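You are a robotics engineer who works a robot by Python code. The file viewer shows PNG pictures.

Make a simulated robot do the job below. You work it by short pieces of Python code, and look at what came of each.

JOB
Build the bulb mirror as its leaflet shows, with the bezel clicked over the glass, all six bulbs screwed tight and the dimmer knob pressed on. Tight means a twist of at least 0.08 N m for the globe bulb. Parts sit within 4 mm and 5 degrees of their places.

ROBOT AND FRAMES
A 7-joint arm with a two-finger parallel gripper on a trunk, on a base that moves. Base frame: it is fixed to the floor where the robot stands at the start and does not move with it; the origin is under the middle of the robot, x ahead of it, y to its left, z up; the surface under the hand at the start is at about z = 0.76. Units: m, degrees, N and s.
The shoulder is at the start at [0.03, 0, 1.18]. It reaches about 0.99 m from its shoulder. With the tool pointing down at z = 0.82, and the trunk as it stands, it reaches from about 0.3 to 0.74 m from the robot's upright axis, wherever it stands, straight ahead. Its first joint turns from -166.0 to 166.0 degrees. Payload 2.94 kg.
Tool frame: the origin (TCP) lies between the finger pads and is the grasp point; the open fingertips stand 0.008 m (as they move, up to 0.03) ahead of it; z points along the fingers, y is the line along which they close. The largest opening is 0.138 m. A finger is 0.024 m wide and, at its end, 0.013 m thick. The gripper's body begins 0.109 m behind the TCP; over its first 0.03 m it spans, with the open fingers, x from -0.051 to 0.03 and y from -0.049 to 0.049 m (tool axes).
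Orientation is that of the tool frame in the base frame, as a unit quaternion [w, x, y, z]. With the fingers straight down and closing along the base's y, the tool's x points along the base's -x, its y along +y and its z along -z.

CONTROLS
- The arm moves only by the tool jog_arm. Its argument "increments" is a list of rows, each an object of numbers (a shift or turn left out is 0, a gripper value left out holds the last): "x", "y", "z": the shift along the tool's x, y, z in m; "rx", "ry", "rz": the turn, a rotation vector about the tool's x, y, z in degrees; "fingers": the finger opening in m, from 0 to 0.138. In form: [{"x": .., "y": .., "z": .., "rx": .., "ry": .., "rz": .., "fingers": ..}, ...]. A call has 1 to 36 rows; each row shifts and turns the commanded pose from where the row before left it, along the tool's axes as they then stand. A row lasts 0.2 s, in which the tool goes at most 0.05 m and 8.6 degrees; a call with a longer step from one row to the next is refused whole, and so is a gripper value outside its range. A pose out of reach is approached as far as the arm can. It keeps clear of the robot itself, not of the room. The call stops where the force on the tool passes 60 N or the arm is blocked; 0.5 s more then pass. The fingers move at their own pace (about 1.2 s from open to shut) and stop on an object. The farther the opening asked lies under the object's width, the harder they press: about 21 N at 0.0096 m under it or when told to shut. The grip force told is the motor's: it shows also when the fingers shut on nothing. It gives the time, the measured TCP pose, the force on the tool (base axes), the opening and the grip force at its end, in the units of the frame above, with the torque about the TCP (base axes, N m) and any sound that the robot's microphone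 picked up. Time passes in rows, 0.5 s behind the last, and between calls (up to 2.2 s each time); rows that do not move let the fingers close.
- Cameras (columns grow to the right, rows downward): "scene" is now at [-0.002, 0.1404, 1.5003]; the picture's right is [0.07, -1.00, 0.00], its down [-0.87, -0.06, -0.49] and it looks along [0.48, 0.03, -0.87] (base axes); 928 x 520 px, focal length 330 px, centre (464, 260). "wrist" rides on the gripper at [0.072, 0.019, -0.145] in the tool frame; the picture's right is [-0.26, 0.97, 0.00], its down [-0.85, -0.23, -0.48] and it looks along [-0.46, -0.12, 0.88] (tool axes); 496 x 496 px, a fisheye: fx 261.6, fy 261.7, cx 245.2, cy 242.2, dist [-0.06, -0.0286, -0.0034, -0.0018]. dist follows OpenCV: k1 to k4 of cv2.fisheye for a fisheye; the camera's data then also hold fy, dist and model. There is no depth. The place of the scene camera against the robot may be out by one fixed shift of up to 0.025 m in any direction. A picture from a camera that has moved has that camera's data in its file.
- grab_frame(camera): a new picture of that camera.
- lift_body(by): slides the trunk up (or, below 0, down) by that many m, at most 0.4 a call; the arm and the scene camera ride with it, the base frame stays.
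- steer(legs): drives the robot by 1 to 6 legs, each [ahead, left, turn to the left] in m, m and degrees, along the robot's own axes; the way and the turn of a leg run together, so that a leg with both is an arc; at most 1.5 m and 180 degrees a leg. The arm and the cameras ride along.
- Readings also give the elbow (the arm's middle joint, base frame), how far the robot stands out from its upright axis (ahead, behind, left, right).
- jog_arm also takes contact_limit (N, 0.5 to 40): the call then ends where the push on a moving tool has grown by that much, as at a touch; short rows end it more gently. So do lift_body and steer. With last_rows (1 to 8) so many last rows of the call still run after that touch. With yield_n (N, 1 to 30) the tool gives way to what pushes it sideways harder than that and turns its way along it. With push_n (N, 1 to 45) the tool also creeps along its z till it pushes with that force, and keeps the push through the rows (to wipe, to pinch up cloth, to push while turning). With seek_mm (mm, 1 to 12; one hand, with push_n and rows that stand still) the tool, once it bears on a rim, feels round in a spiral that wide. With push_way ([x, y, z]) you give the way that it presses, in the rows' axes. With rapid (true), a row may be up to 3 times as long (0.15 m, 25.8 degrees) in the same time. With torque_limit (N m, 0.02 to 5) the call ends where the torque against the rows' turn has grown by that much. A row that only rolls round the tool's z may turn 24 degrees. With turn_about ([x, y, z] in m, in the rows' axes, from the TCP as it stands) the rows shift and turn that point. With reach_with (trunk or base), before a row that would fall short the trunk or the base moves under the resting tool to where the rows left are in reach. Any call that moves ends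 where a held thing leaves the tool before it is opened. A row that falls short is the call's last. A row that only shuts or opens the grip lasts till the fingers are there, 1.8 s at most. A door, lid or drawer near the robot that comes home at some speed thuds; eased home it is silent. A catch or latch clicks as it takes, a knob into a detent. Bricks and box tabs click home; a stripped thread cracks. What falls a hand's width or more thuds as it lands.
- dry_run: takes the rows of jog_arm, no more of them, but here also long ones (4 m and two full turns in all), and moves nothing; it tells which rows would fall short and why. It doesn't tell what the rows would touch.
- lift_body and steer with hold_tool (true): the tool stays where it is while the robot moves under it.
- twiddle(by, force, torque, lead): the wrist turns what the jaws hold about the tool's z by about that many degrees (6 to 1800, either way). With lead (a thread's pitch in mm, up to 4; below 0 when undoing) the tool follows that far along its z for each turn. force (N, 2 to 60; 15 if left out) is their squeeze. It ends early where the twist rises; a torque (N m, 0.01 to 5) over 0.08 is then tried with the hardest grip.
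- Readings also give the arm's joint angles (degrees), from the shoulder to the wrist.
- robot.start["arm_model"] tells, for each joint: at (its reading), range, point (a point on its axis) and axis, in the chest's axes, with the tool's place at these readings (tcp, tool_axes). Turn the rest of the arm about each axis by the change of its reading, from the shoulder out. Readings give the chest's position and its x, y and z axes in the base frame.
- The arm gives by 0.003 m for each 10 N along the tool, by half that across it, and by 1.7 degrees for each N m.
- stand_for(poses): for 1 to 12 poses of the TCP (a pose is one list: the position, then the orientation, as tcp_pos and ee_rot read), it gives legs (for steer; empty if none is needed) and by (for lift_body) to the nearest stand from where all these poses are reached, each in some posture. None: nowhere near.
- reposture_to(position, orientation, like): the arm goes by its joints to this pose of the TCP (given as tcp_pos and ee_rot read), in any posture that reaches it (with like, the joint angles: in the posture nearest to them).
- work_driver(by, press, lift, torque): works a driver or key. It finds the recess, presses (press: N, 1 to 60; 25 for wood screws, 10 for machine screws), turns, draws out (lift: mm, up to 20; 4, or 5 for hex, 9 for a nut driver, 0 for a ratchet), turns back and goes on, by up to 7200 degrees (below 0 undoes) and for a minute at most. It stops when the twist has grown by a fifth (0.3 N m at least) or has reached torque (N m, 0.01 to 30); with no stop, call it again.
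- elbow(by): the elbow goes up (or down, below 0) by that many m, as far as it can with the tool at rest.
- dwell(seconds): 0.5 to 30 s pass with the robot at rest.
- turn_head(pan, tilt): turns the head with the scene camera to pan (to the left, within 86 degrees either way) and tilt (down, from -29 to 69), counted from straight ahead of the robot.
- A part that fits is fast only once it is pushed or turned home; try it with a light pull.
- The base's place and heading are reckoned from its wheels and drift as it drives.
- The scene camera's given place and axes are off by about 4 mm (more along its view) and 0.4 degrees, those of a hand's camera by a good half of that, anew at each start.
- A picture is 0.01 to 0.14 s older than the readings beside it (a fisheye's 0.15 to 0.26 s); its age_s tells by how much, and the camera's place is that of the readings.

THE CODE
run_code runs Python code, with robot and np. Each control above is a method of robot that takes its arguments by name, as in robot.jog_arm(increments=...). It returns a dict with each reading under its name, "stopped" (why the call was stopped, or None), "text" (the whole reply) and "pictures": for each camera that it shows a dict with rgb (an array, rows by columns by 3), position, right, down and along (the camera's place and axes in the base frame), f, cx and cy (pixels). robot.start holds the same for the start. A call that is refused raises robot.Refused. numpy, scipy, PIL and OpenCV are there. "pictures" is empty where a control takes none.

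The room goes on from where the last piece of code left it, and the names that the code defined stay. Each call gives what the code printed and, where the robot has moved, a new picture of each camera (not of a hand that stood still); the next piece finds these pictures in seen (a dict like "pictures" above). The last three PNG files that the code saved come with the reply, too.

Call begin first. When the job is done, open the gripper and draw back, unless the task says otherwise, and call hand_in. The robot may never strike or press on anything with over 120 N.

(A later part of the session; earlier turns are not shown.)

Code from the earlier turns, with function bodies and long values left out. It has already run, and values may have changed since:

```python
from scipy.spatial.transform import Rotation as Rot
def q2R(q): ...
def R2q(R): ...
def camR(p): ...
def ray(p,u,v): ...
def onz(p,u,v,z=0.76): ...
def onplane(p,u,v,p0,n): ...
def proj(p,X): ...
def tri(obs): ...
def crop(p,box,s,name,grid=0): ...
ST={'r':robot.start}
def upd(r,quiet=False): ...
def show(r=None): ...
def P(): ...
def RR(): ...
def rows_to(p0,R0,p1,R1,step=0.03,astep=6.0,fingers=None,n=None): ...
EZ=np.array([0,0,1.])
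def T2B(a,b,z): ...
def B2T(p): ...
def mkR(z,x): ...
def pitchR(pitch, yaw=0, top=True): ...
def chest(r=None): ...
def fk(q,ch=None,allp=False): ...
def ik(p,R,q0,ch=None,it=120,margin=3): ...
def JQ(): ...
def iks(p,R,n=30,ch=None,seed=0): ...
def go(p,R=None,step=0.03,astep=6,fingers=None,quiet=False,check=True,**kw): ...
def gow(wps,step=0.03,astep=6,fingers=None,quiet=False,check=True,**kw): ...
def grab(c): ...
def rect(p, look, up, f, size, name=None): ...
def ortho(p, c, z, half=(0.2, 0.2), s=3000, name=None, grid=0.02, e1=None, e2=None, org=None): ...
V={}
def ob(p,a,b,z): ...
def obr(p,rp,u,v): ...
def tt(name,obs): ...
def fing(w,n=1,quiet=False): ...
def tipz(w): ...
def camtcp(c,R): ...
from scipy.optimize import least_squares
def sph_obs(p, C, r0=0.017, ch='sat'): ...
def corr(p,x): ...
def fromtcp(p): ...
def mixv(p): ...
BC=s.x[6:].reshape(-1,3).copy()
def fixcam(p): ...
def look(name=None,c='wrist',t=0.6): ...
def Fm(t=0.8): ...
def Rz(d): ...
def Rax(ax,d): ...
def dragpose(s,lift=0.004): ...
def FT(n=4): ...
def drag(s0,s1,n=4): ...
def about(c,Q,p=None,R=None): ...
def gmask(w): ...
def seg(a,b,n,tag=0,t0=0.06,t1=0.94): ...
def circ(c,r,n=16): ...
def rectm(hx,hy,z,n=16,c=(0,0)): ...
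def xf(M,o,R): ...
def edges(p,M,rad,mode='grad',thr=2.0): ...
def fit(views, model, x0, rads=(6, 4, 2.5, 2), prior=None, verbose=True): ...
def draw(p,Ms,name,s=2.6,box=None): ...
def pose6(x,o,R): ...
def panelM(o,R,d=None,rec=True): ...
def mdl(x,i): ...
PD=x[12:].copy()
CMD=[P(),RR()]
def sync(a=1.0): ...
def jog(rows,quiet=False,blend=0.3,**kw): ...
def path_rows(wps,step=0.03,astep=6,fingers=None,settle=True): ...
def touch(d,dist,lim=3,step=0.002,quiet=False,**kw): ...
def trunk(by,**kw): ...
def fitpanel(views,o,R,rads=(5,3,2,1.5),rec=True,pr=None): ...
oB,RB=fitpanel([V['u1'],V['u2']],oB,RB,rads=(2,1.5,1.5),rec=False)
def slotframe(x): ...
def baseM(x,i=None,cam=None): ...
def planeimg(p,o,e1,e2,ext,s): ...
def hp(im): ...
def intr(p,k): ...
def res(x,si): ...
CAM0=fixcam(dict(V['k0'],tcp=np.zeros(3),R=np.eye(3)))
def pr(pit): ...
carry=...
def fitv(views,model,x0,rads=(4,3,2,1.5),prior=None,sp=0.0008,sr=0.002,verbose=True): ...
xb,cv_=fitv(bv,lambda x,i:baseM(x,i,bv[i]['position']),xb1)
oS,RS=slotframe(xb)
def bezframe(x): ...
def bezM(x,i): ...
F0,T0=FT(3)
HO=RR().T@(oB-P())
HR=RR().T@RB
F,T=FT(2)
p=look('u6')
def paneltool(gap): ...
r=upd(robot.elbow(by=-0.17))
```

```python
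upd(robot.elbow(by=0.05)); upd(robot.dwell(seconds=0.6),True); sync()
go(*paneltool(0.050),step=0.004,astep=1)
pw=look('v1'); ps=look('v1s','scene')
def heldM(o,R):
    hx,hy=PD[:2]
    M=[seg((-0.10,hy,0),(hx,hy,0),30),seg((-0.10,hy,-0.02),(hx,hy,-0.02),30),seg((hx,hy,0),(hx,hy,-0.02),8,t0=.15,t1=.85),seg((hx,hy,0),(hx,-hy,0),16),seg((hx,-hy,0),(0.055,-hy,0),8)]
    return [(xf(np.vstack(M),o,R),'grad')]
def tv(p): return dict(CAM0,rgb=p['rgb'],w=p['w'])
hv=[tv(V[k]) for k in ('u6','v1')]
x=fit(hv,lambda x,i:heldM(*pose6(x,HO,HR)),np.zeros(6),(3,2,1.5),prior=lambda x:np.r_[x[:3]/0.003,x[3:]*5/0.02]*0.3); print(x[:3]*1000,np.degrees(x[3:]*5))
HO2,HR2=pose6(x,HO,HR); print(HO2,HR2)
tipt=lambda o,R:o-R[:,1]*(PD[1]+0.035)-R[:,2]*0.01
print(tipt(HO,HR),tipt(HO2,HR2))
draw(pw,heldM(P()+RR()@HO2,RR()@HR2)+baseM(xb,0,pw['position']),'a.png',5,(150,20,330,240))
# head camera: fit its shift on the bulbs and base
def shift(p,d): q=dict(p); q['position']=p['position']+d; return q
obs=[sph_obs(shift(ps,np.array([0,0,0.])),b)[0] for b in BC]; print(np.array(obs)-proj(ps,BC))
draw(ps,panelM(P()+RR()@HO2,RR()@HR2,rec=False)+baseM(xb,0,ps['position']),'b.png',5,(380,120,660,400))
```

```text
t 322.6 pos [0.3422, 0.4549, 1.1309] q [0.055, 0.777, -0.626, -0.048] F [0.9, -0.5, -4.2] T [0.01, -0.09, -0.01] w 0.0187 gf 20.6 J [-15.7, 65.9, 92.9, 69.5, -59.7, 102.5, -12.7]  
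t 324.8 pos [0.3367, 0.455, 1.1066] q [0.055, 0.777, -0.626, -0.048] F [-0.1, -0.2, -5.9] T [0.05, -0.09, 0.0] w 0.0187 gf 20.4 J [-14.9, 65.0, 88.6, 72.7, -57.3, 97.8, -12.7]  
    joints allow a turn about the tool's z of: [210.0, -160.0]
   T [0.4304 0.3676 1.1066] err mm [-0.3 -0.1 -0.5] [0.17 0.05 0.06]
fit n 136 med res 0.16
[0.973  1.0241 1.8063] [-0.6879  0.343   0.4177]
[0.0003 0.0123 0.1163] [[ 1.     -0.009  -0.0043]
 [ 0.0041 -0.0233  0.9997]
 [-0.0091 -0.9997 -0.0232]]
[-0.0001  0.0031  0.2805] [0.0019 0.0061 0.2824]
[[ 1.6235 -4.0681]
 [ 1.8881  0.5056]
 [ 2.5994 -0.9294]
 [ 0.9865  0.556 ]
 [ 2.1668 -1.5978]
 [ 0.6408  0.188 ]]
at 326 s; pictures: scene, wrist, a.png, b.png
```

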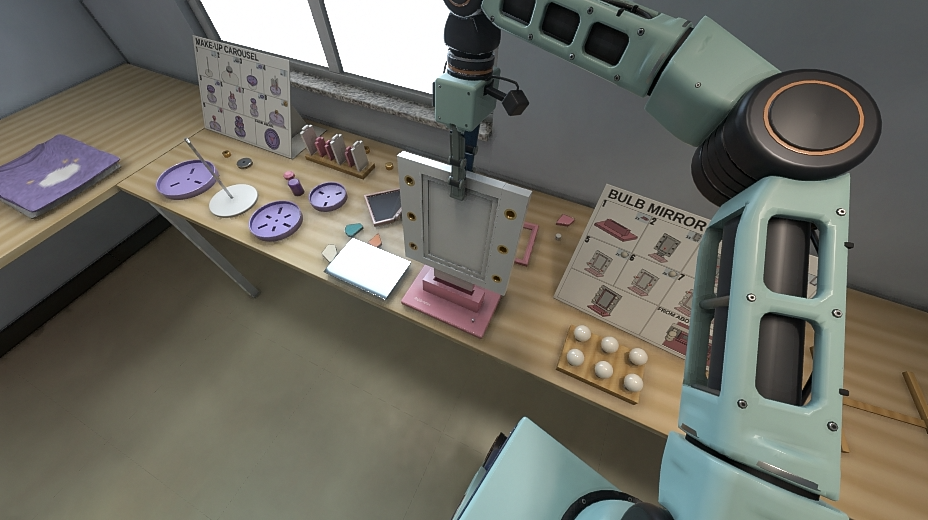

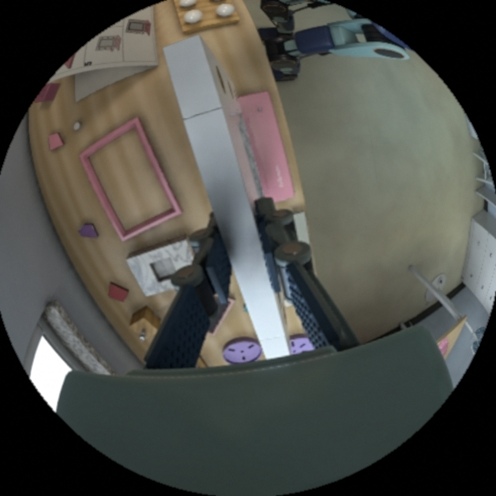

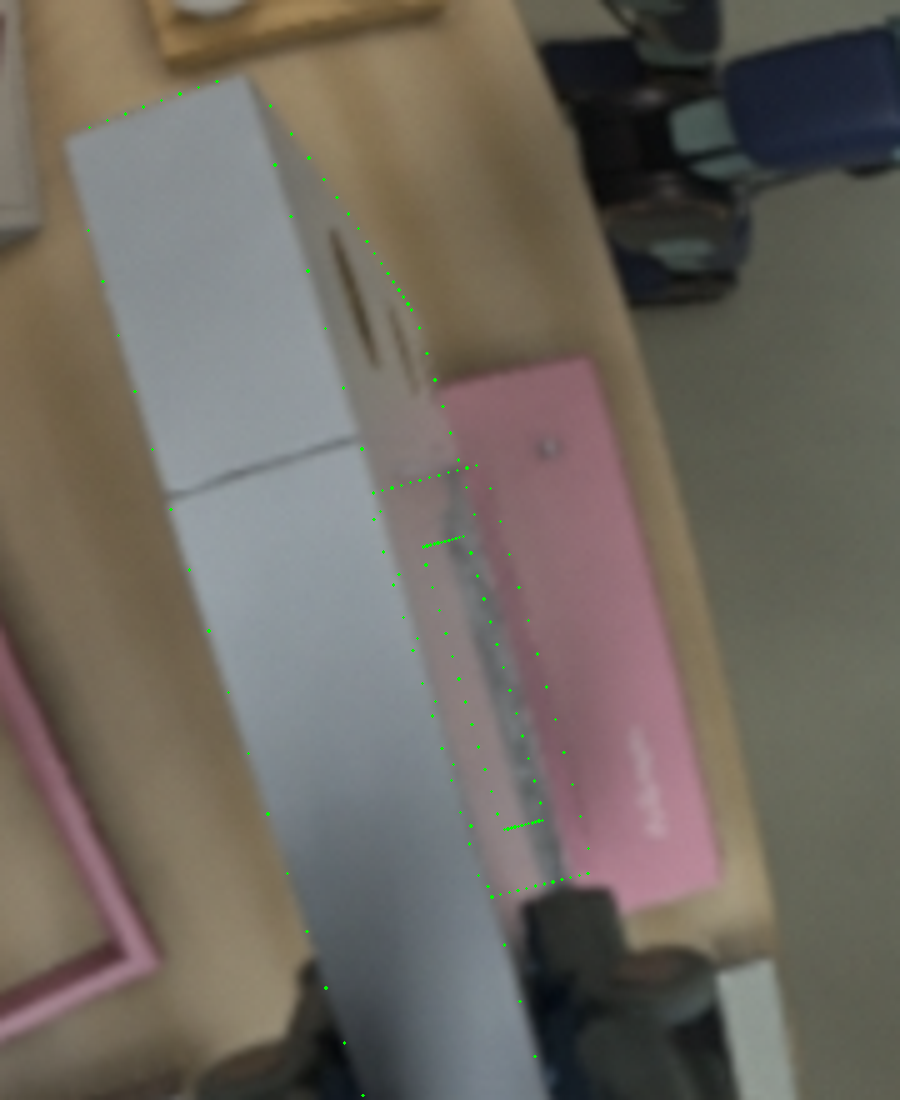

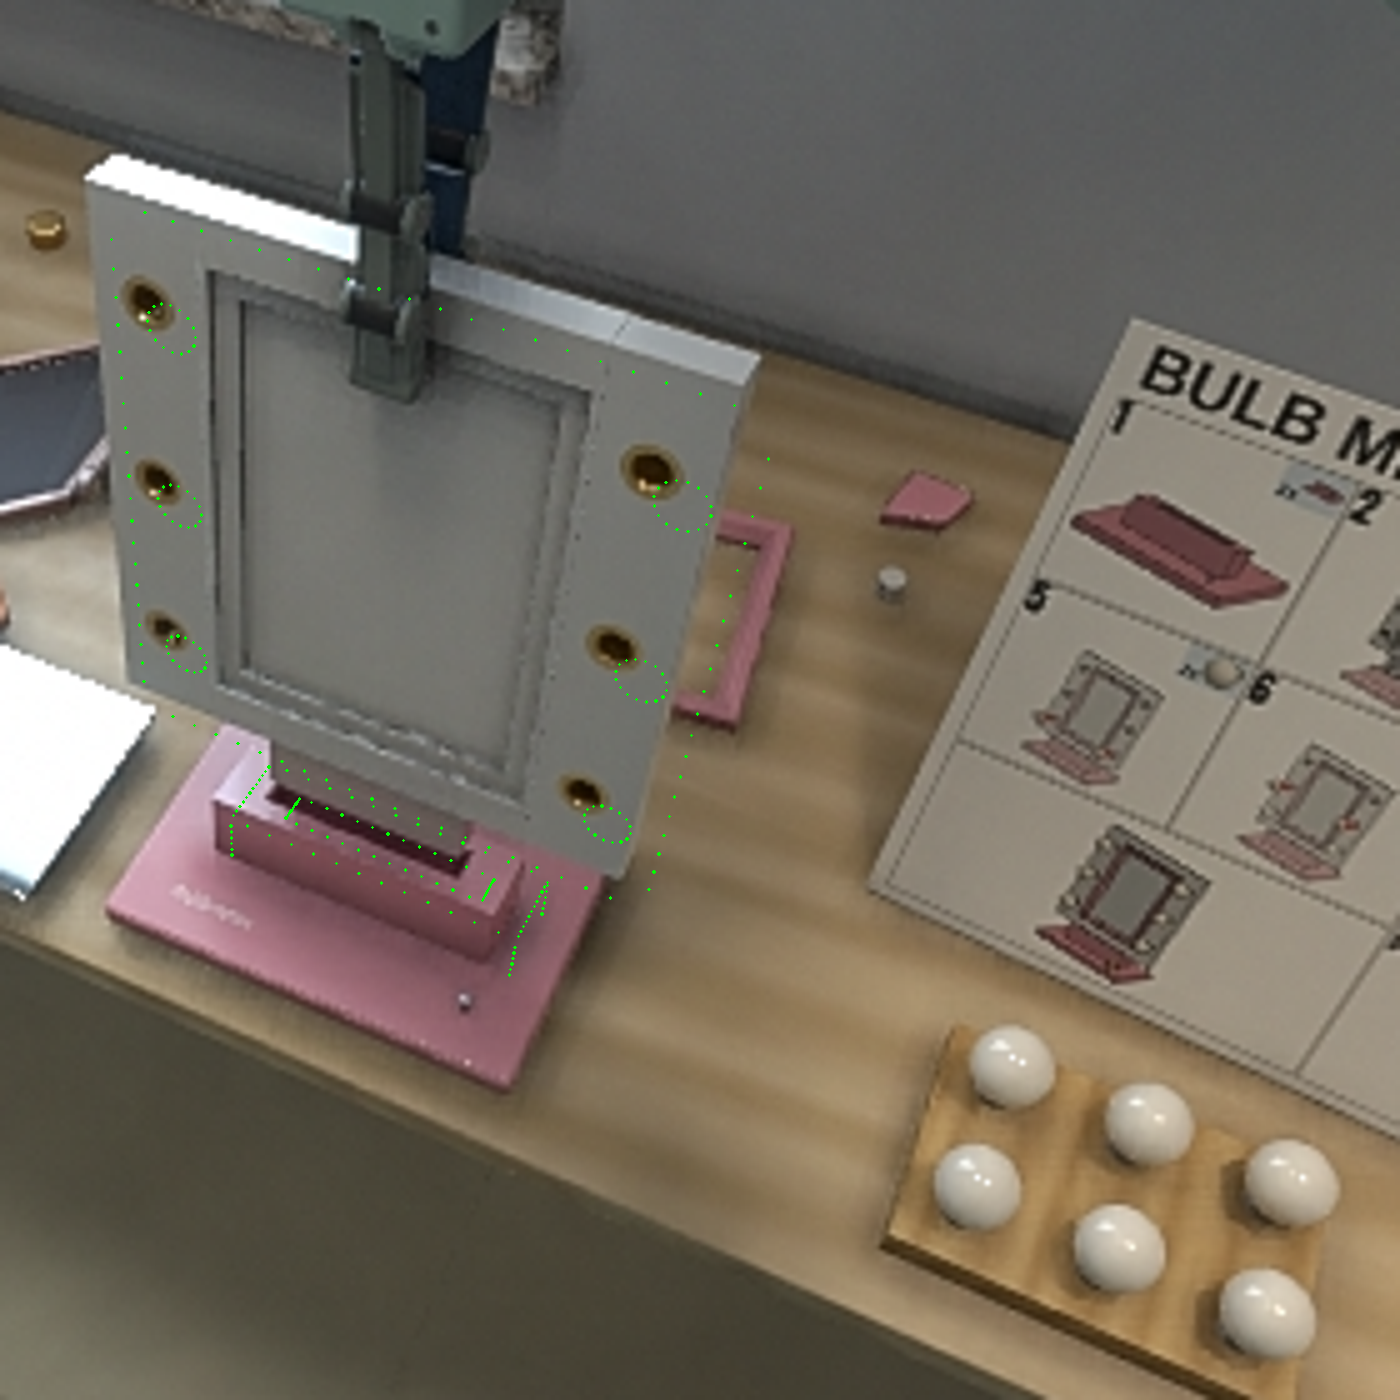

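```python
def cp(pts,box,s): return np.array(pts,float)/s+np.array(box[:2])-0.5
def sock(o,R): return np.array([o+R@[a*PD[2],b*PD[3],0] for a in (-1,1) for b in (1,0,-1)])
oP,RP=P()+RR()@HO2,RR()@HR2
uvs=cp([(148,303),(158,482),(165,632),(650,472),(612,648),(581,793)],(380,120),5)
uvb=cp([(977,1187),(1119,1248),(1267,1312),(1012,1066),(1149,1123),(1291,1183)],(380,120),5)
uvk=cp([(216,800),(499,918),(523,863)],(380,120),5); Xk=np.array([oS+RS@[a*xb[5],0,b*xb[6]] for a,b in ((-1,1),(1,1),(1,-1))])
def res(x): return np.r_[(proj(corr(ps,x),np.vstack([sock(oP,RP),BC,Xk]))-np.vstack([uvs,uvb,uvk])).ravel(),x[3:]/0.007*0.3]
s=least_squares(res,np.zeros(6)); XS=s.x; print(XS,np.degrees(XS[3:]),camR(ps)@XS[:3]); print(s.fun[:-3].reshape(-1,2).round(1).T)
def tongueM(o,R): return [(xf(np.vstack([seg((s*0.05,-PD[1],-0.003),(s*0.05,-PD[1]-0.031,-0.003),8) for s in (-1,1)]+[seg((-0.05,-PD[1]-0.032,-0.003),(0.05,-PD[1]-0.032,-0.003),12)]),o,R),'grad')]
draw(corr(ps,XS),panelM(oP,RP,rec=False)+baseM(xb,0,ps['position'])+tongueM(oP,RP),'b.png',10,(395,220,525,345))
```

```text
[ 0.0083  0.0228 -0.0074  0.017   0.0022  0.0037] [0.9765 0.1283 0.2135] [-0.013  -0.0207 -0.007 ]
[[ 0.1  0.1  0.3 -0.   0.2  0.3 -0.6 -0.2  0.4 -0.3 -0.1  0.4 -0.8 -0.9  0.9]
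 [ 0.2  0.2  0.3 -0.3  0.2  0.6 -0.3  0.1  0.6 -0.3 -0.2 -0.1  0.  -0.2 -1.1]]
at 326 s; pictures: b.png
```

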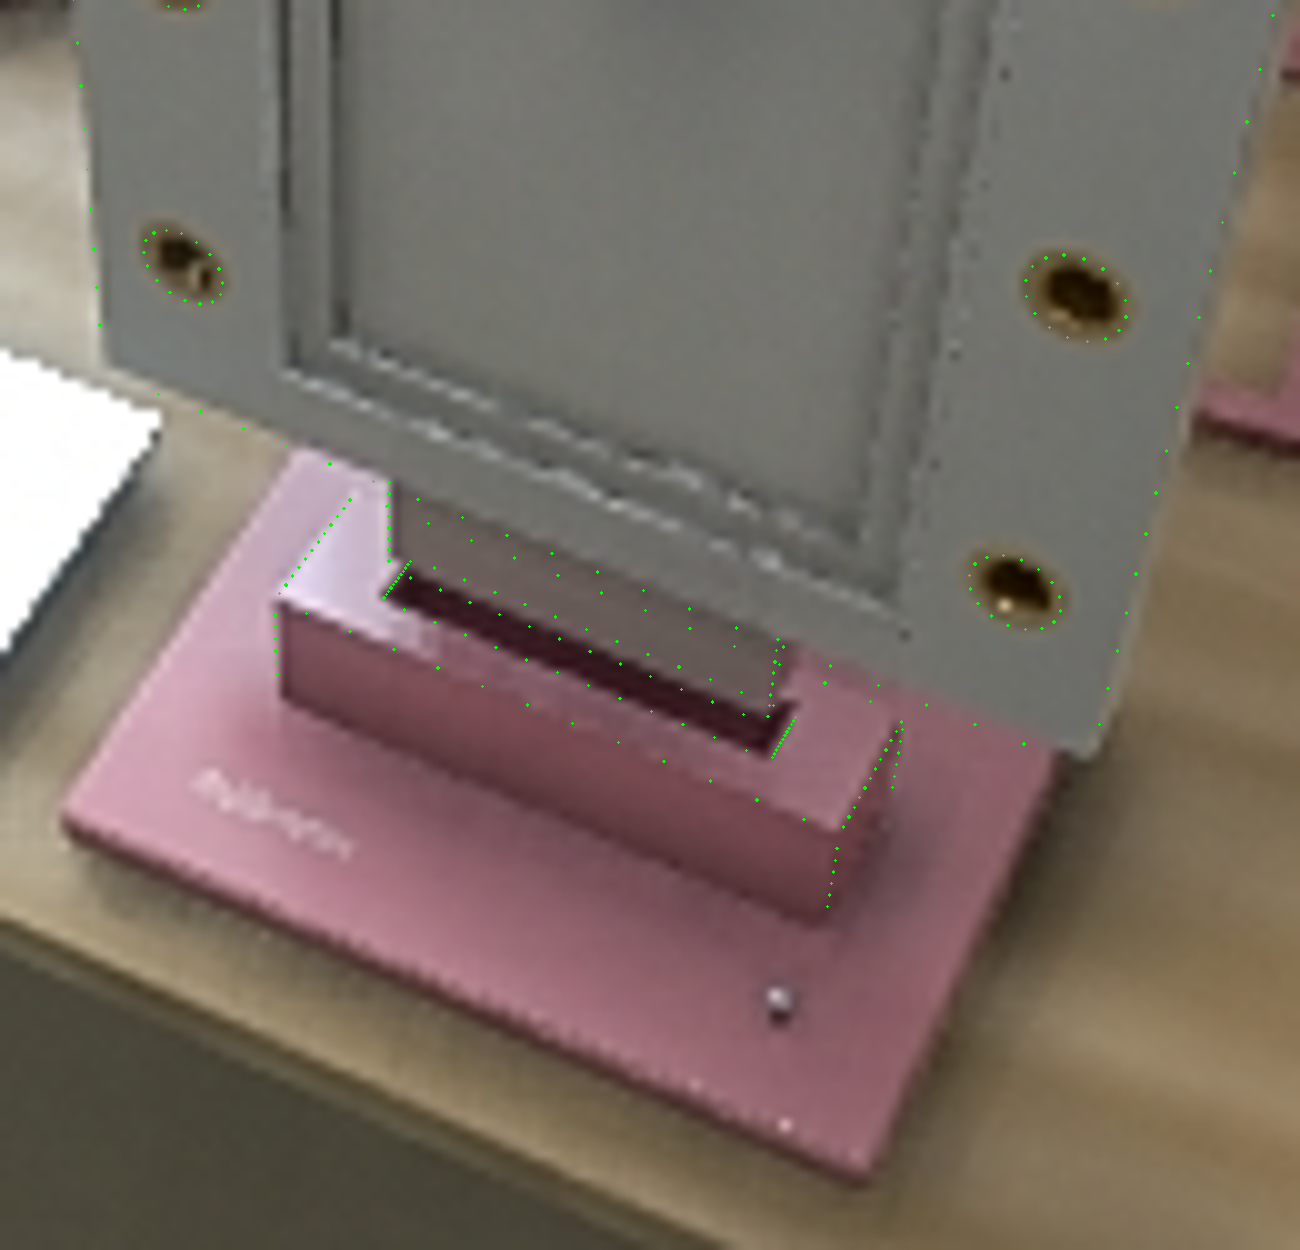

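```python
HO,HR=HO2,HR2
def paneltool(gap,dx=0,dz=0):
    o=oS+RS[:,1]*(PD[1]+gap)+RS[:,2]*(0.010+dz)+RS[:,0]*dx; R=RS@HR.T
    return o-R@HO,R
def st():
    F,T=FT(2); o=P()+RR()@HO; R=RR()@HR
    print('tip in slot frame mm',((tipt(o,R)-oS)@RS*1000).round(1),'F',((F-F0)@RS).round(2),'T',((T-T0)@RS).round(2),'w',ST['r']['grip_width'])
go(*paneltool(0.041,-0.001),step=0.003,astep=1); st()
r=go(*paneltool(0.022,-0.001),step=0.0012,contact_limit=4); st()
```

```text
t 327.1 pos [0.3353, 0.4581, 1.1009] q [0.051, 0.777, -0.626, -0.046] F [0.5, -0.5, -5.2] T [0.01, -0.12, 0.0] w 0.0187 gf 20.4 J [-14.6, 65.1, 88.3, 74.2, -57.8, 96.4, -12.0]  
    joints allow a turn about the tool's z of: [210.0, -160.0]
   T [0.4298 0.3709 1.1009] err mm [0.  2.  0.7] [-0.15  0.17 -0.31]
tip in slot frame mm [-2.1  5.7  1.6] F [-0.14 -5.05 -0.82] T [0.08 0.01 0.02] w 0.0187
t 331.9 pos [0.3332, 0.4569, 1.0813] q [0.05, 0.777, -0.625, -0.045] F [0.2, -0.2, -4.7] T [-0.07, -0.2, 0.01] w 0.0187 gf 20.7 J [-14.1, 65.9, 87.1, 76.6, -58.3, 94.1, -11.3]  
    joints allow a turn about the tool's z of: [210.0, -160.0]
   T [0.4274 0.3702 1.0813] err mm [ 0.8  1.5 -0.1] [-0.13  0.02 -0.22]
tip in slot frame mm [ -1.8 -12.4  -0.7] F [ 0.37 -4.81 -0.84] T [ 0.08 -0.    0.18] w 0.0187
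at 333 s; pictures: scene, wrist
```

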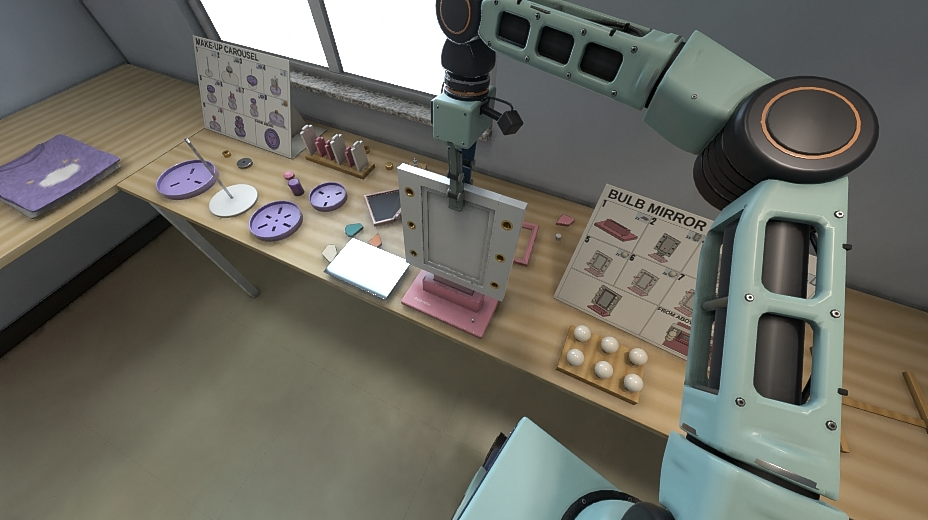

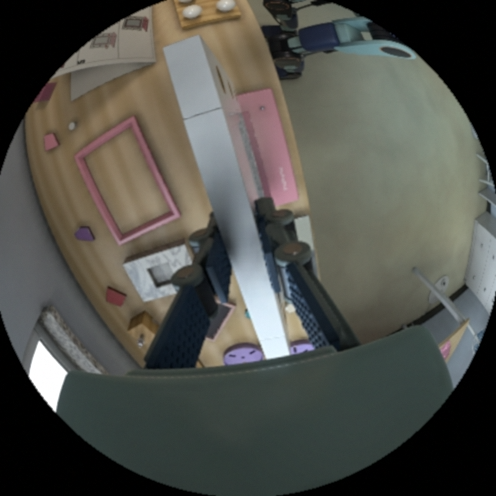

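```python
r=go(*paneltool(-0.004,-0.0003),step=0.0012,contact_limit=8); print(r['text'][:300] if r['stopped'] else ''); st()
```

```text
t 337.6 pos [0.3313, 0.4535, 1.0581] q [0.05, 0.777, -0.626, -0.046] F [-0.7, 1.0, 0.3] T [-0.01, -0.07, 0.02] w 0.0187 gf 20.3 J [-13.1, 67.0, 85.7, 79.5, -58.8, 91.1, -10.5]  
    joints allow a turn about the tool's z of: [220.0, -160.0]
   T [0.4248 0.3674 1.0581] err mm [ 2.8 -0.4  2.3] [-0.06  0.1  -0.32]

tip in slot frame mm [  0.6 -36.3  -1.5] F [-0.07  2.58 -0.23] T [ 0.08 -0.01 -0.23] w 0.0187
at 339 s; pictures: scene, wrist
```

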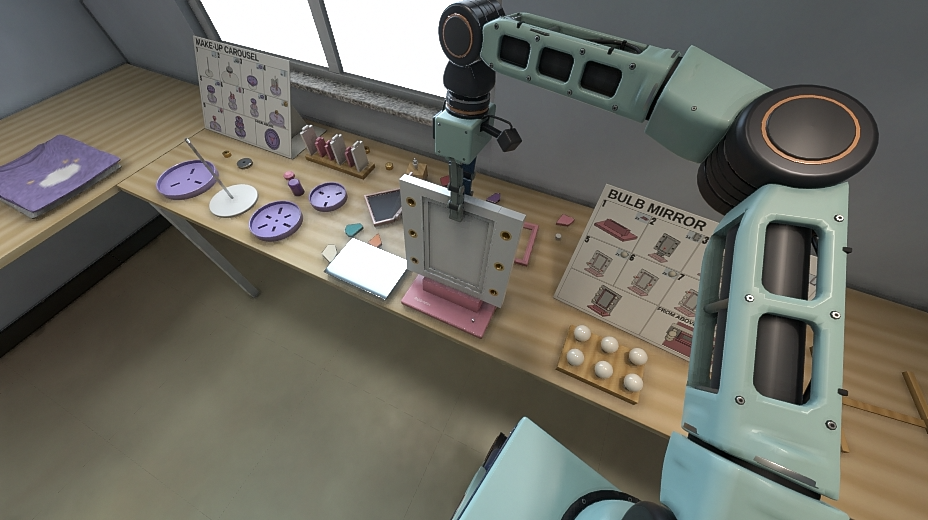

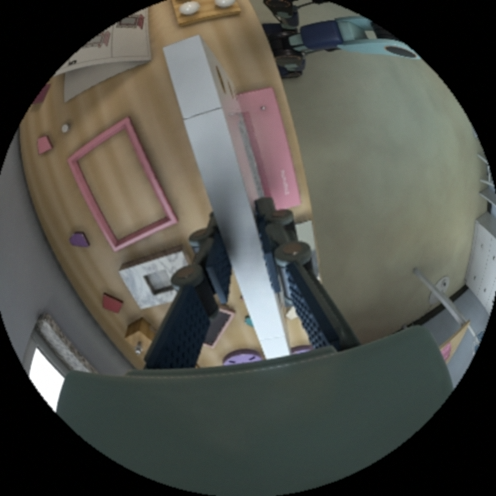

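```python
for i in range(4):
    r=jog(rows_to(CMD[0],CMD[1],CMD[0]-RS[:,1]*0.0012,CMD[1],n=2),blend=0); st()
    if np.array(ST['r']['mean force'])@RS[:,1]>16: break
```

```text
t 339.1 pos [0.3313, 0.4535, 1.0581] q [0.05, 0.777, -0.626, -0.046] F [1.4, 1.0, 5.2] T [-0.24, -0.11, 0.03] w 0.0187 gf 20.5 J [-13.1, 67.0, 85.7, 79.5, -58.8, 91.1, -10.6]  
    joints allow a turn about the tool's z of: [220.0, -160.0]
tip in slot frame mm [  0.6 -36.3  -1.7] F [-0.1   4.74 -0.27] T [ 0.02  0.02 -0.09] w 0.0187
t 340.8 pos [0.3308, 0.4534, 1.0582] q [0.049, 0.777, -0.626, -0.045] F [1.0, 0.4, 6.0] T [0.03, -0.03, 0.04] w 0.0187 gf 20.6 J [-13.1, 66.9, 85.7, 79.6, -58.9, 91.0, -10.5]  
    joints allow a turn about the tool's z of: [220.0, -160.0]
tip in slot frame mm [  0.7 -36.4  -2.1] F [-0.42  6.91 -0.29] T [ 0.07  0.03 -0.03] w 0.0187
t 342.3 pos [0.3287, 0.4532, 1.0578] q [0.05, 0.777, -0.626, -0.047] F [1.9, 1.1, 8.9] T [0.08, -0.07, 0.05] w 0.0187 gf 20.2 J [-13.0, 66.9, 85.7, 79.7, -58.9, 91.0, -10.4]  
    joints allow a turn about the tool's z of: [220.0, -160.0]
tip in slot frame mm [ -0.1 -37.    1.2] F [-1.15  9.13 -0.99] T [ 0.09  0.02 -0.  ] w 0.0187
t 344.0 pos [0.3287, 0.4532, 1.0578] q [0.05, 0.777, -0.625, -0.045] F [2.6, 1.5, 12.8] T [-0.15, -0.02, -0.04] w 0.0187 gf 20.7 J [-13.1, 66.9, 85.6, 79.7, -58.9, 91.0, -10.4]  
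    joints allow a turn about the tool's z of: [220.0, -160.0]
tip in slot frame mm [  0.5 -37.   -0. ] F [-1.03 13.46 -0.7 ] T [0.07 0.03 0.02] w 0.0187
at 345 s; pictures: scene, wrist
```

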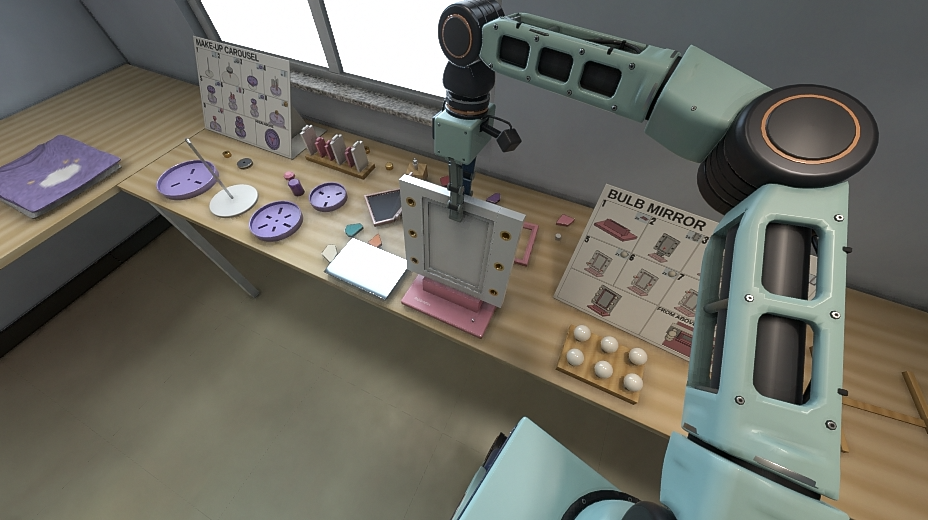

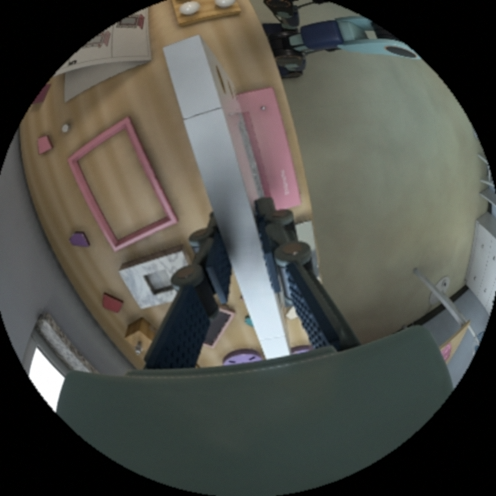

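```python
r=jog(rows_to(CMD[0],CMD[1],CMD[0]-RS[:,1]*0.003,CMD[1],n=3),blend=0); st()
r=jog(rows_to(CMD[0],CMD[1],CMD[0]+RS[:,1]*0.009,CMD[1],n=6),blend=0); st()
for i in range(4):
    r=jog(rows_to(CMD[0],CMD[1],CMD[0]+RS[:,1]*0.0015,CMD[1],n=2),blend=0,quiet=True); st()
    if np.array(ST['r']['mean force'])@RS[:,1]<-8: break
```

```text
t 345.8 pos [0.3287, 0.4532, 1.0578] q [0.049, 0.778, -0.625, -0.045] F [3.2, 2.3, 18.6] T [-0.11, -0.05, 0.04] w 0.0187 gf 20.4 J [-13.2, 66.9, 85.5, 79.6, -58.8, 91.0, -10.5]  
    joints allow a turn about the tool's z of: [220.0, -160.0]
tip in slot frame mm [  0.5 -37.    0. ] F [-1.2  19.36 -0.95] T [0.01 0.02 0.11] w 0.0187
t 348.2 pos [0.3311, 0.4545, 1.0577] q [0.051, 0.777, -0.625, -0.045] F [0.1, 0.2, -0.4] T [0.1, 0.04, 0.04] w 0.0187 gf 20.5 J [-13.0, 67.6, 86.3, 79.5, -59.5, 91.5, -10.3]  
    joints allow a turn about the tool's z of: [220.0, -160.0]
tip in slot frame mm [  0.4 -36.7  -1.9] F [ 0.21 -0.18 -0.26] T [-0.01 -0.01 -0.04] w 0.0187
tip in slot frame mm [  0.3 -36.6  -1.9] F [ 0.35 -3.08 -0.6 ] T [-0.04  0.04 -0.07] w 0.0187
tip in slot frame mm [ -0.2 -36.3  -1.1] F [-0.23 -4.9  -0.31] T [ 0.02  0.02 -0.  ] w 0.0187
tip in slot frame mm [  0.4 -34.   -0.8] F [-0.13 -4.8  -0.68] T [0.07 0.03 0.04] w 0.0187
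tip in slot frame mm [ -0.1 -33.5  -1.4] F [-0.42 -4.55 -0.44] T [ 0.04 -0.   -0.06] w 0.0187
at 356 s; pictures: scene, wrist
```

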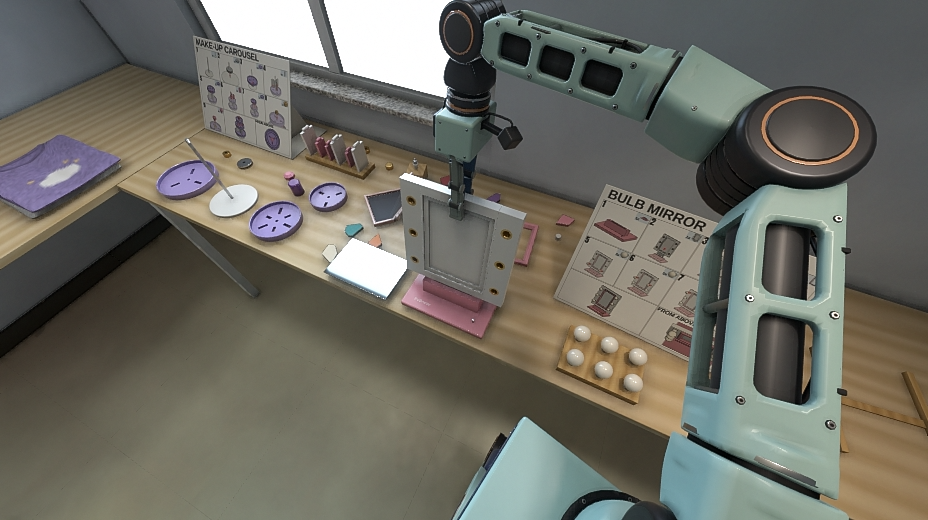

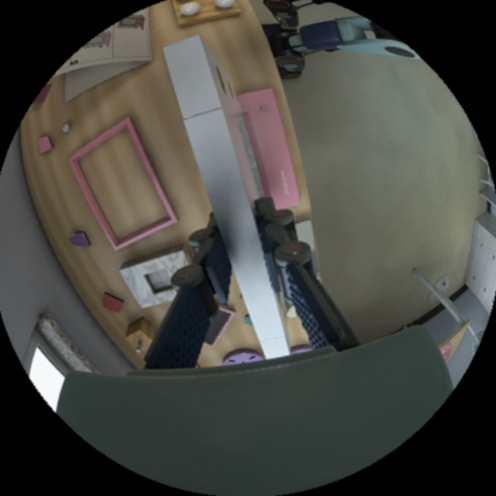

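```python
r=jog(rows_to(CMD[0],CMD[1],CMD[0]-RS[:,1]*0.0075,CMD[1],n=7),blend=0,quiet=True); st()
r=jog(rows_to(CMD[0],CMD[1],CMD[0]+RS[:,1]*0.001,CMD[1],n=2),blend=0,quiet=True); st()
jog([dict(fingers=0.014),dict(),dict(fingers=0.019),dict(),dict(fingers=0.024),dict(),dict(fingers=0.030),dict(fingers=0.05),dict()]); print(Fm()@RS)
go(CMD[0]+RS[:,1]*0.09,None,step=0.008,contact_limit=3)
ps=look('w1s','scene'); 
oP,RP=oS+RS[:,1]*PD[1]+RS[:,2]*0.01,RS.copy()
draw(corr(ps,XS),panelM(oP,RP,rec=False)+baseM(xb,0,ps['position']),'b.png',7,(380,160,560,345))
```

```text
tip in slot frame mm [  1.  -36.7  -1. ] F [ 0.29  3.8  -0.26] T [ 0.04 -0.01  0.03] w 0.0187
tip in slot frame mm [  1.  -36.7  -1.2] F [-0.21  2.56 -0.34] T [ 0.06 -0.01 -0.04] w 0.0187
t 363.6 pos [0.331, 0.4535, 1.0579] q [0.05, 0.777, -0.625, -0.046] F [-0.1, -1.0, -0.1] T [0.01, -0.04, -0.04] w 0.05 gf 0.1 J [-13.0, 67.2, 85.9, 79.6, -59.1, 91.2, -10.5]  
    mean force: [0.25, -0.04, -0.4] | joints allow a turn about the tool's z of: [220.0, -160.0]
[ 0.1131 -0.1598  0.1139]
t 368.5 pos [0.3435, 0.4581, 1.1447] q [0.05, 0.777, -0.625, -0.046] F [0.3, 0.1, 0.9] T [0.03, 0.02, -0.01] w 0.05 gf 0.1 J [-16.4, 61.4, 87.8, 67.8, -54.8, 100.2, -15.4]  
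    joints allow a turn about the tool's z of: [210.0, -160.0]
   T [0.4377 0.3691 1.1447] err mm [ 0.3  1.3 -1.4]
at 369 s; pictures: scene, wrist, b.png
```

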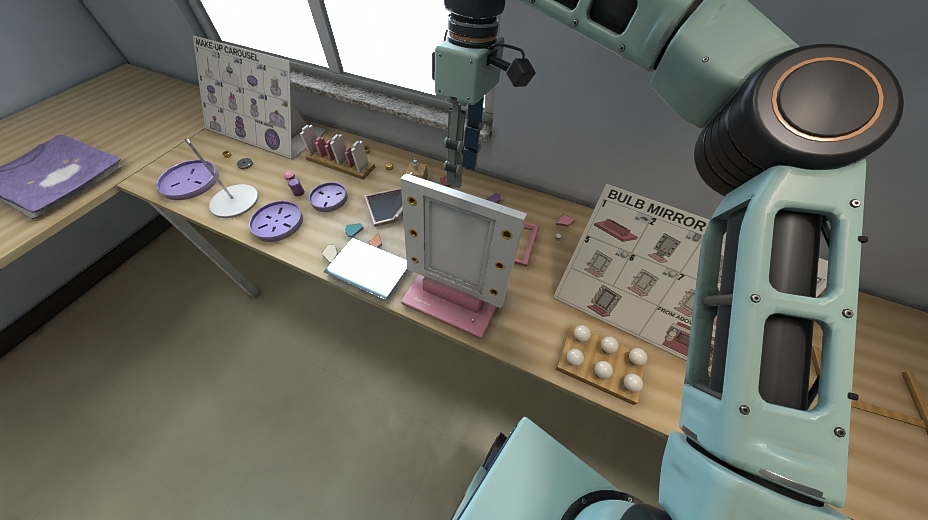

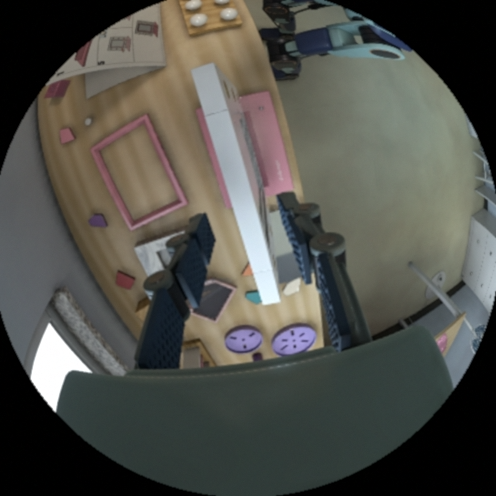

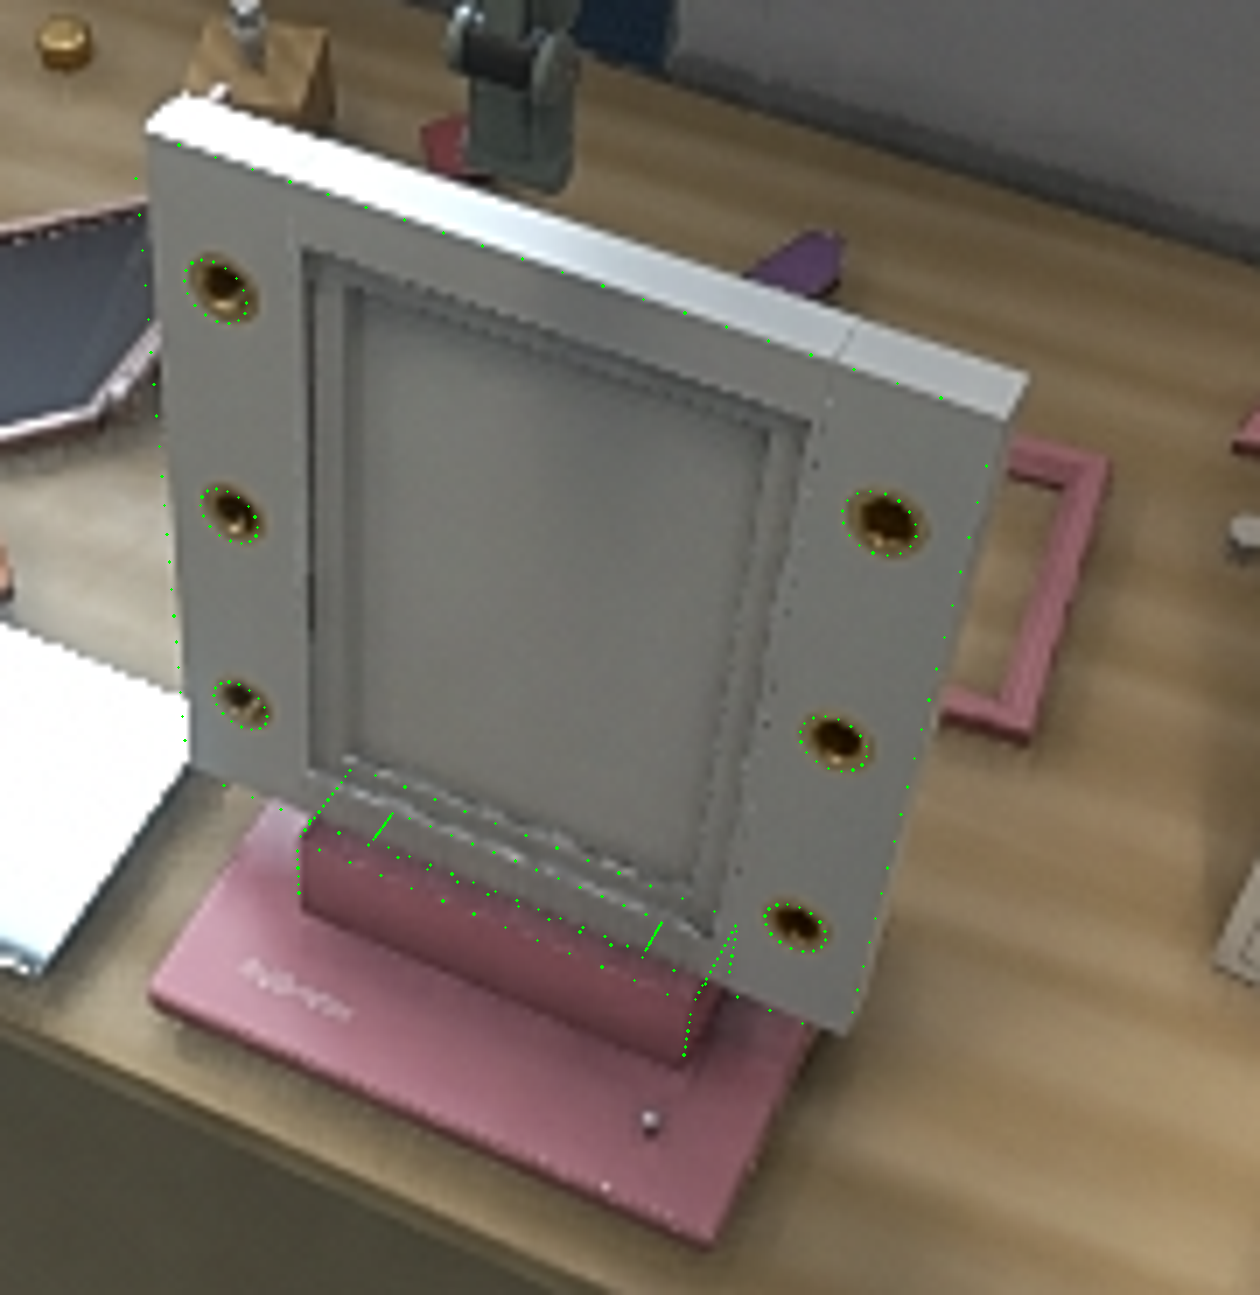

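```python
def steer(legs,**kw):
    r=upd(robot.steer(legs=legs,**kw)); upd(robot.dwell(seconds=1.0),True); sync(); print(ST['r']['robot x, y, heading'],B2T(np.r_[ST['r']['robot x, y, heading'][:2],0])); return r
def drive(a,b,head=13.0,**kw):
    x,y,h=ST['r']['robot x, y, heading']; d=Rz(-h)@(T2B(a,b,0)-[x,y,0]); legs=[[float(d[0]),float(d[1]),0.0]]
    if abs(head-h)>1: legs.append([0,0,float(head-h)])
    return steer(legs,**kw)
gow([(T2B(0.43,0.36,1.18),None),(T2B(0.36,0.15,1.18),Rz(120)@pr(90))],fingers=0.138)
drive(-0.16,0.22)
upd(robot.turn_head(pan=10,tilt=48),True); print(B2T(P()))
```

```text
t 372.2 pos [0.3189, 0.2267, 1.1794] q [0.001, -0.368, 0.93, -0.002] F [-0.4, -0.6, -0.2] T [-0.01, 0.0, 0.01] w 0.1378 gf 0.0 J [39.1, 38.2, 106.8, 111.0, -36.8, 83.4, 33.7]  
    mean force: [0.01, -0.5, 0.22] | joints allow a turn about the tool's z of: [170.0, -230.0]
   T [0.3617 0.1492 1.1794] err mm [ 1.9 -0.4 -0.6] [-0.17 -0.19  0.18]
t 375.3 pos [0.0564, 0.4733, 1.1791] q [0.002, -0.469, 0.883, -0.002] F [-1.0, 0.5, 0.2] T [0.0, -0.03, 0.01] w 0.1378 gf 0.1 J [39.1, 38.2, 106.8, 111.0, -36.8, 83.4, 33.6]  
[-0.207, 0.1831, 12.6] [-0.1605  0.225   0.    ]
[0.1611 0.4488 1.1791]
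at 378 s; pictures: scene, wrist
```

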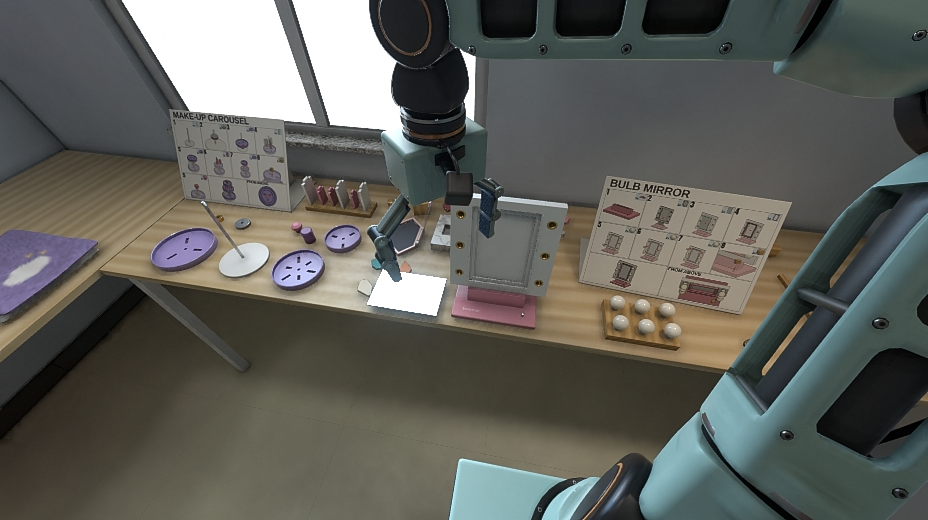

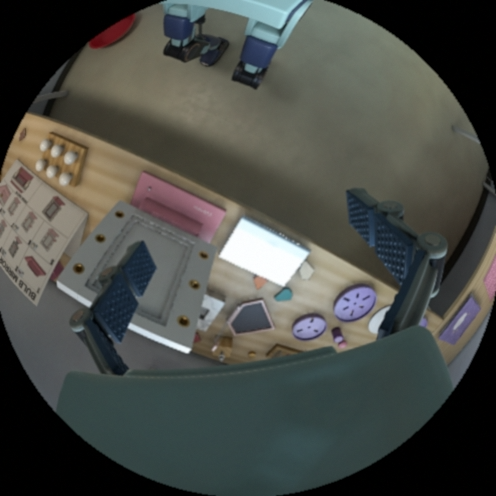

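```python
def front(R): return np.stack([-R[:,1],-R[:,0],-R[:,2]],1)   # camera under
print(np.linalg.det(front(RP)))
gow([(T2B(0.24,0.40,1.08),pitchR(55,10,False)),(oP+RP@[0,0.04,0.07],front(RP))],astep=8); print(ST['r']['elbow'])
p=look('m1'); draw(p,panelM(oP,RP),'a.png',2)
go(oP+RP@[0.05,-0.03,0.06],Rax(RP[:,1],12)@front(RP)); p=look('m2')
draw(p,panelM(oP,RP),'b.png',2)
```

```text
1.0
DRY: would fall short: row 8, 9, 10, 11, 12 (row 8: joint 4 at its end (1 is at the shoulder); short by 0.021 m and 8.0 degrees; another posture of the arm reaches the last pose; with reach_with the robot looks for a place from which the rows are in reach)
Traceback (most recent call last):
  File "code57", line 4, in <module>
    gow([(T2B(0.24,0.40,1.08),pitchR(55,10,False)),(oP+RP@[0,0.04,0.07],front(RP))],astep=8); print(ST['r']['elbow'])
    ~~~^^^^^^^^^^^^^^^^^^^^^^^^^^^^^^^^^^^^^^^^^^^^^^^^^^^^^^^^^^^^^^^^^^^^^^^^^^^^^^^^^^^^^
  File "code6", line 21, in gow
    print('DRY:',d['text']); raise RuntimeError('not in reach')
                             ^^^^^^^^^^^^^^^^^^^^^^^^^^^^^^^^^^
RuntimeError: not in reach
at 378 s; pictures: scene, wrist
```

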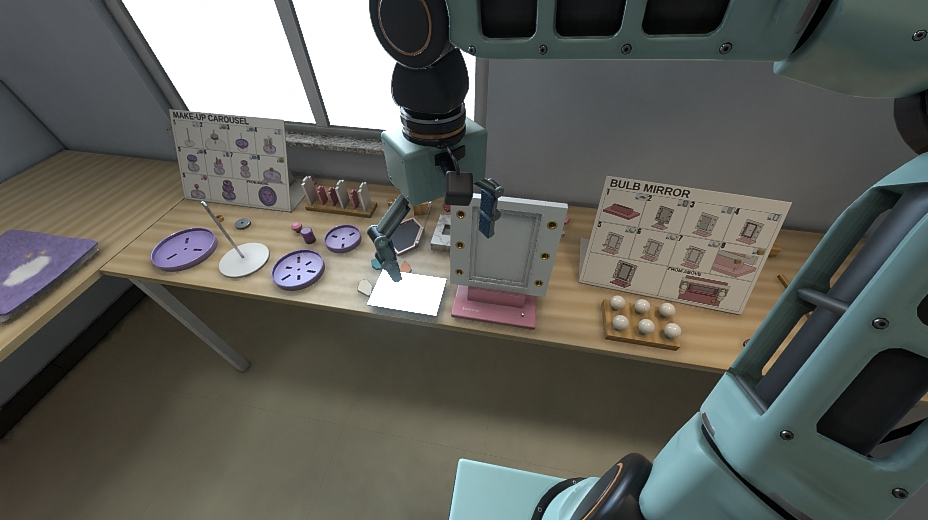

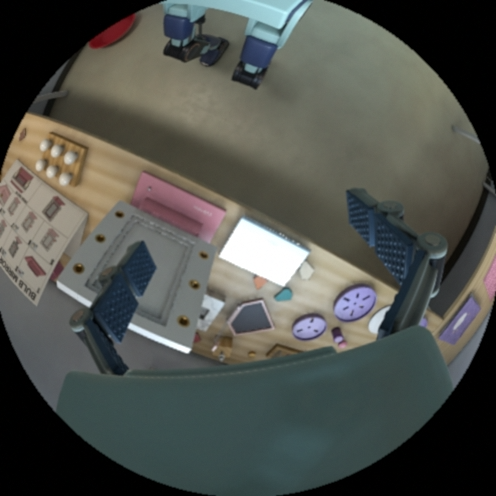

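```python
drive(-0.29,0.45,12.6)
upd(robot.turn_head(pan=-12,tilt=42),True); print(B2T(P()))
def plan(wps,step=0.05,astep=8.5):
    q=JQ();p,R=CMD
    for w in wps:
        R1=R if w[1] is None else w[1]; n=len(rows_to(p,R,w[0],R1,step,astep)); rv=Rot.from_matrix(R.T@R1).as_rotvec(); worst=0
        for k in range(1,n+1):
            q,e=ik(p+(w[0]-p)*k/n,R@Rot.from_rotvec(rv*k/n).as_matrix(),q); worst=max(worst,e)
        pts=fk(q,allp=True)[2]; print(q.round(0),round(worst,4),'elbow',B2T(pts[3]).round(2),'wrist',B2T(pts[5]).round(2)); p,R=w[0],R1
    print(robot.dry_run(increments=path_rows(wps,0.1,20))['text'])
wps=[(T2B(0.24,0.55,1.05),pitchR(65,0,False)),(T2B(0.29,0.45,0.98),pitchR(35,0,False)),(oP+RP@[0,0.04,0.07],front(RP))]
plan(wps)
```

```text
t 380.5 pos [-0.115, 0.6615, 1.1795] q [0.001, -0.467, 0.884, -0.001] F [0.2, -0.1, -0.6] T [0.0, 0.0, -0.03] w 0.1378 gf 0.1 J [39.1, 38.2, 106.8, 111.0, -36.8, 83.4, 33.6]  
[-0.3813, 0.3719, 12.2] [-0.2879  0.4481  0.    ]
[0.0367 0.6705 1.1794]
[ 45.  35.  76. 121. -70.  45.  71.] 0.0002 elbow [-0.08  0.32  1.46] wrist [0.13 0.55 1.3 ]
[  52.   52.   60.  137. -156.   52.  125.] 0.0002 elbow [-0.05  0.23  1.38] wrist [0.07 0.45 1.14]
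[  86.  115.   87.  131. -161.   47.   52.] 0.0581 elbow [-0.2   0.12  1.02] wrist [0.08 0.33 1.1 ]
would fall short: row 6, 7, 8, 9 (row 6: joint 5 at its end (1 is at the shoulder); short by 0.02 m and 6.0 degrees; another posture of the arm reaches the last pose; with reach_with the robot looks for a place from which the rows are in reach)
at 383 s; pictures: scene, wrist
```

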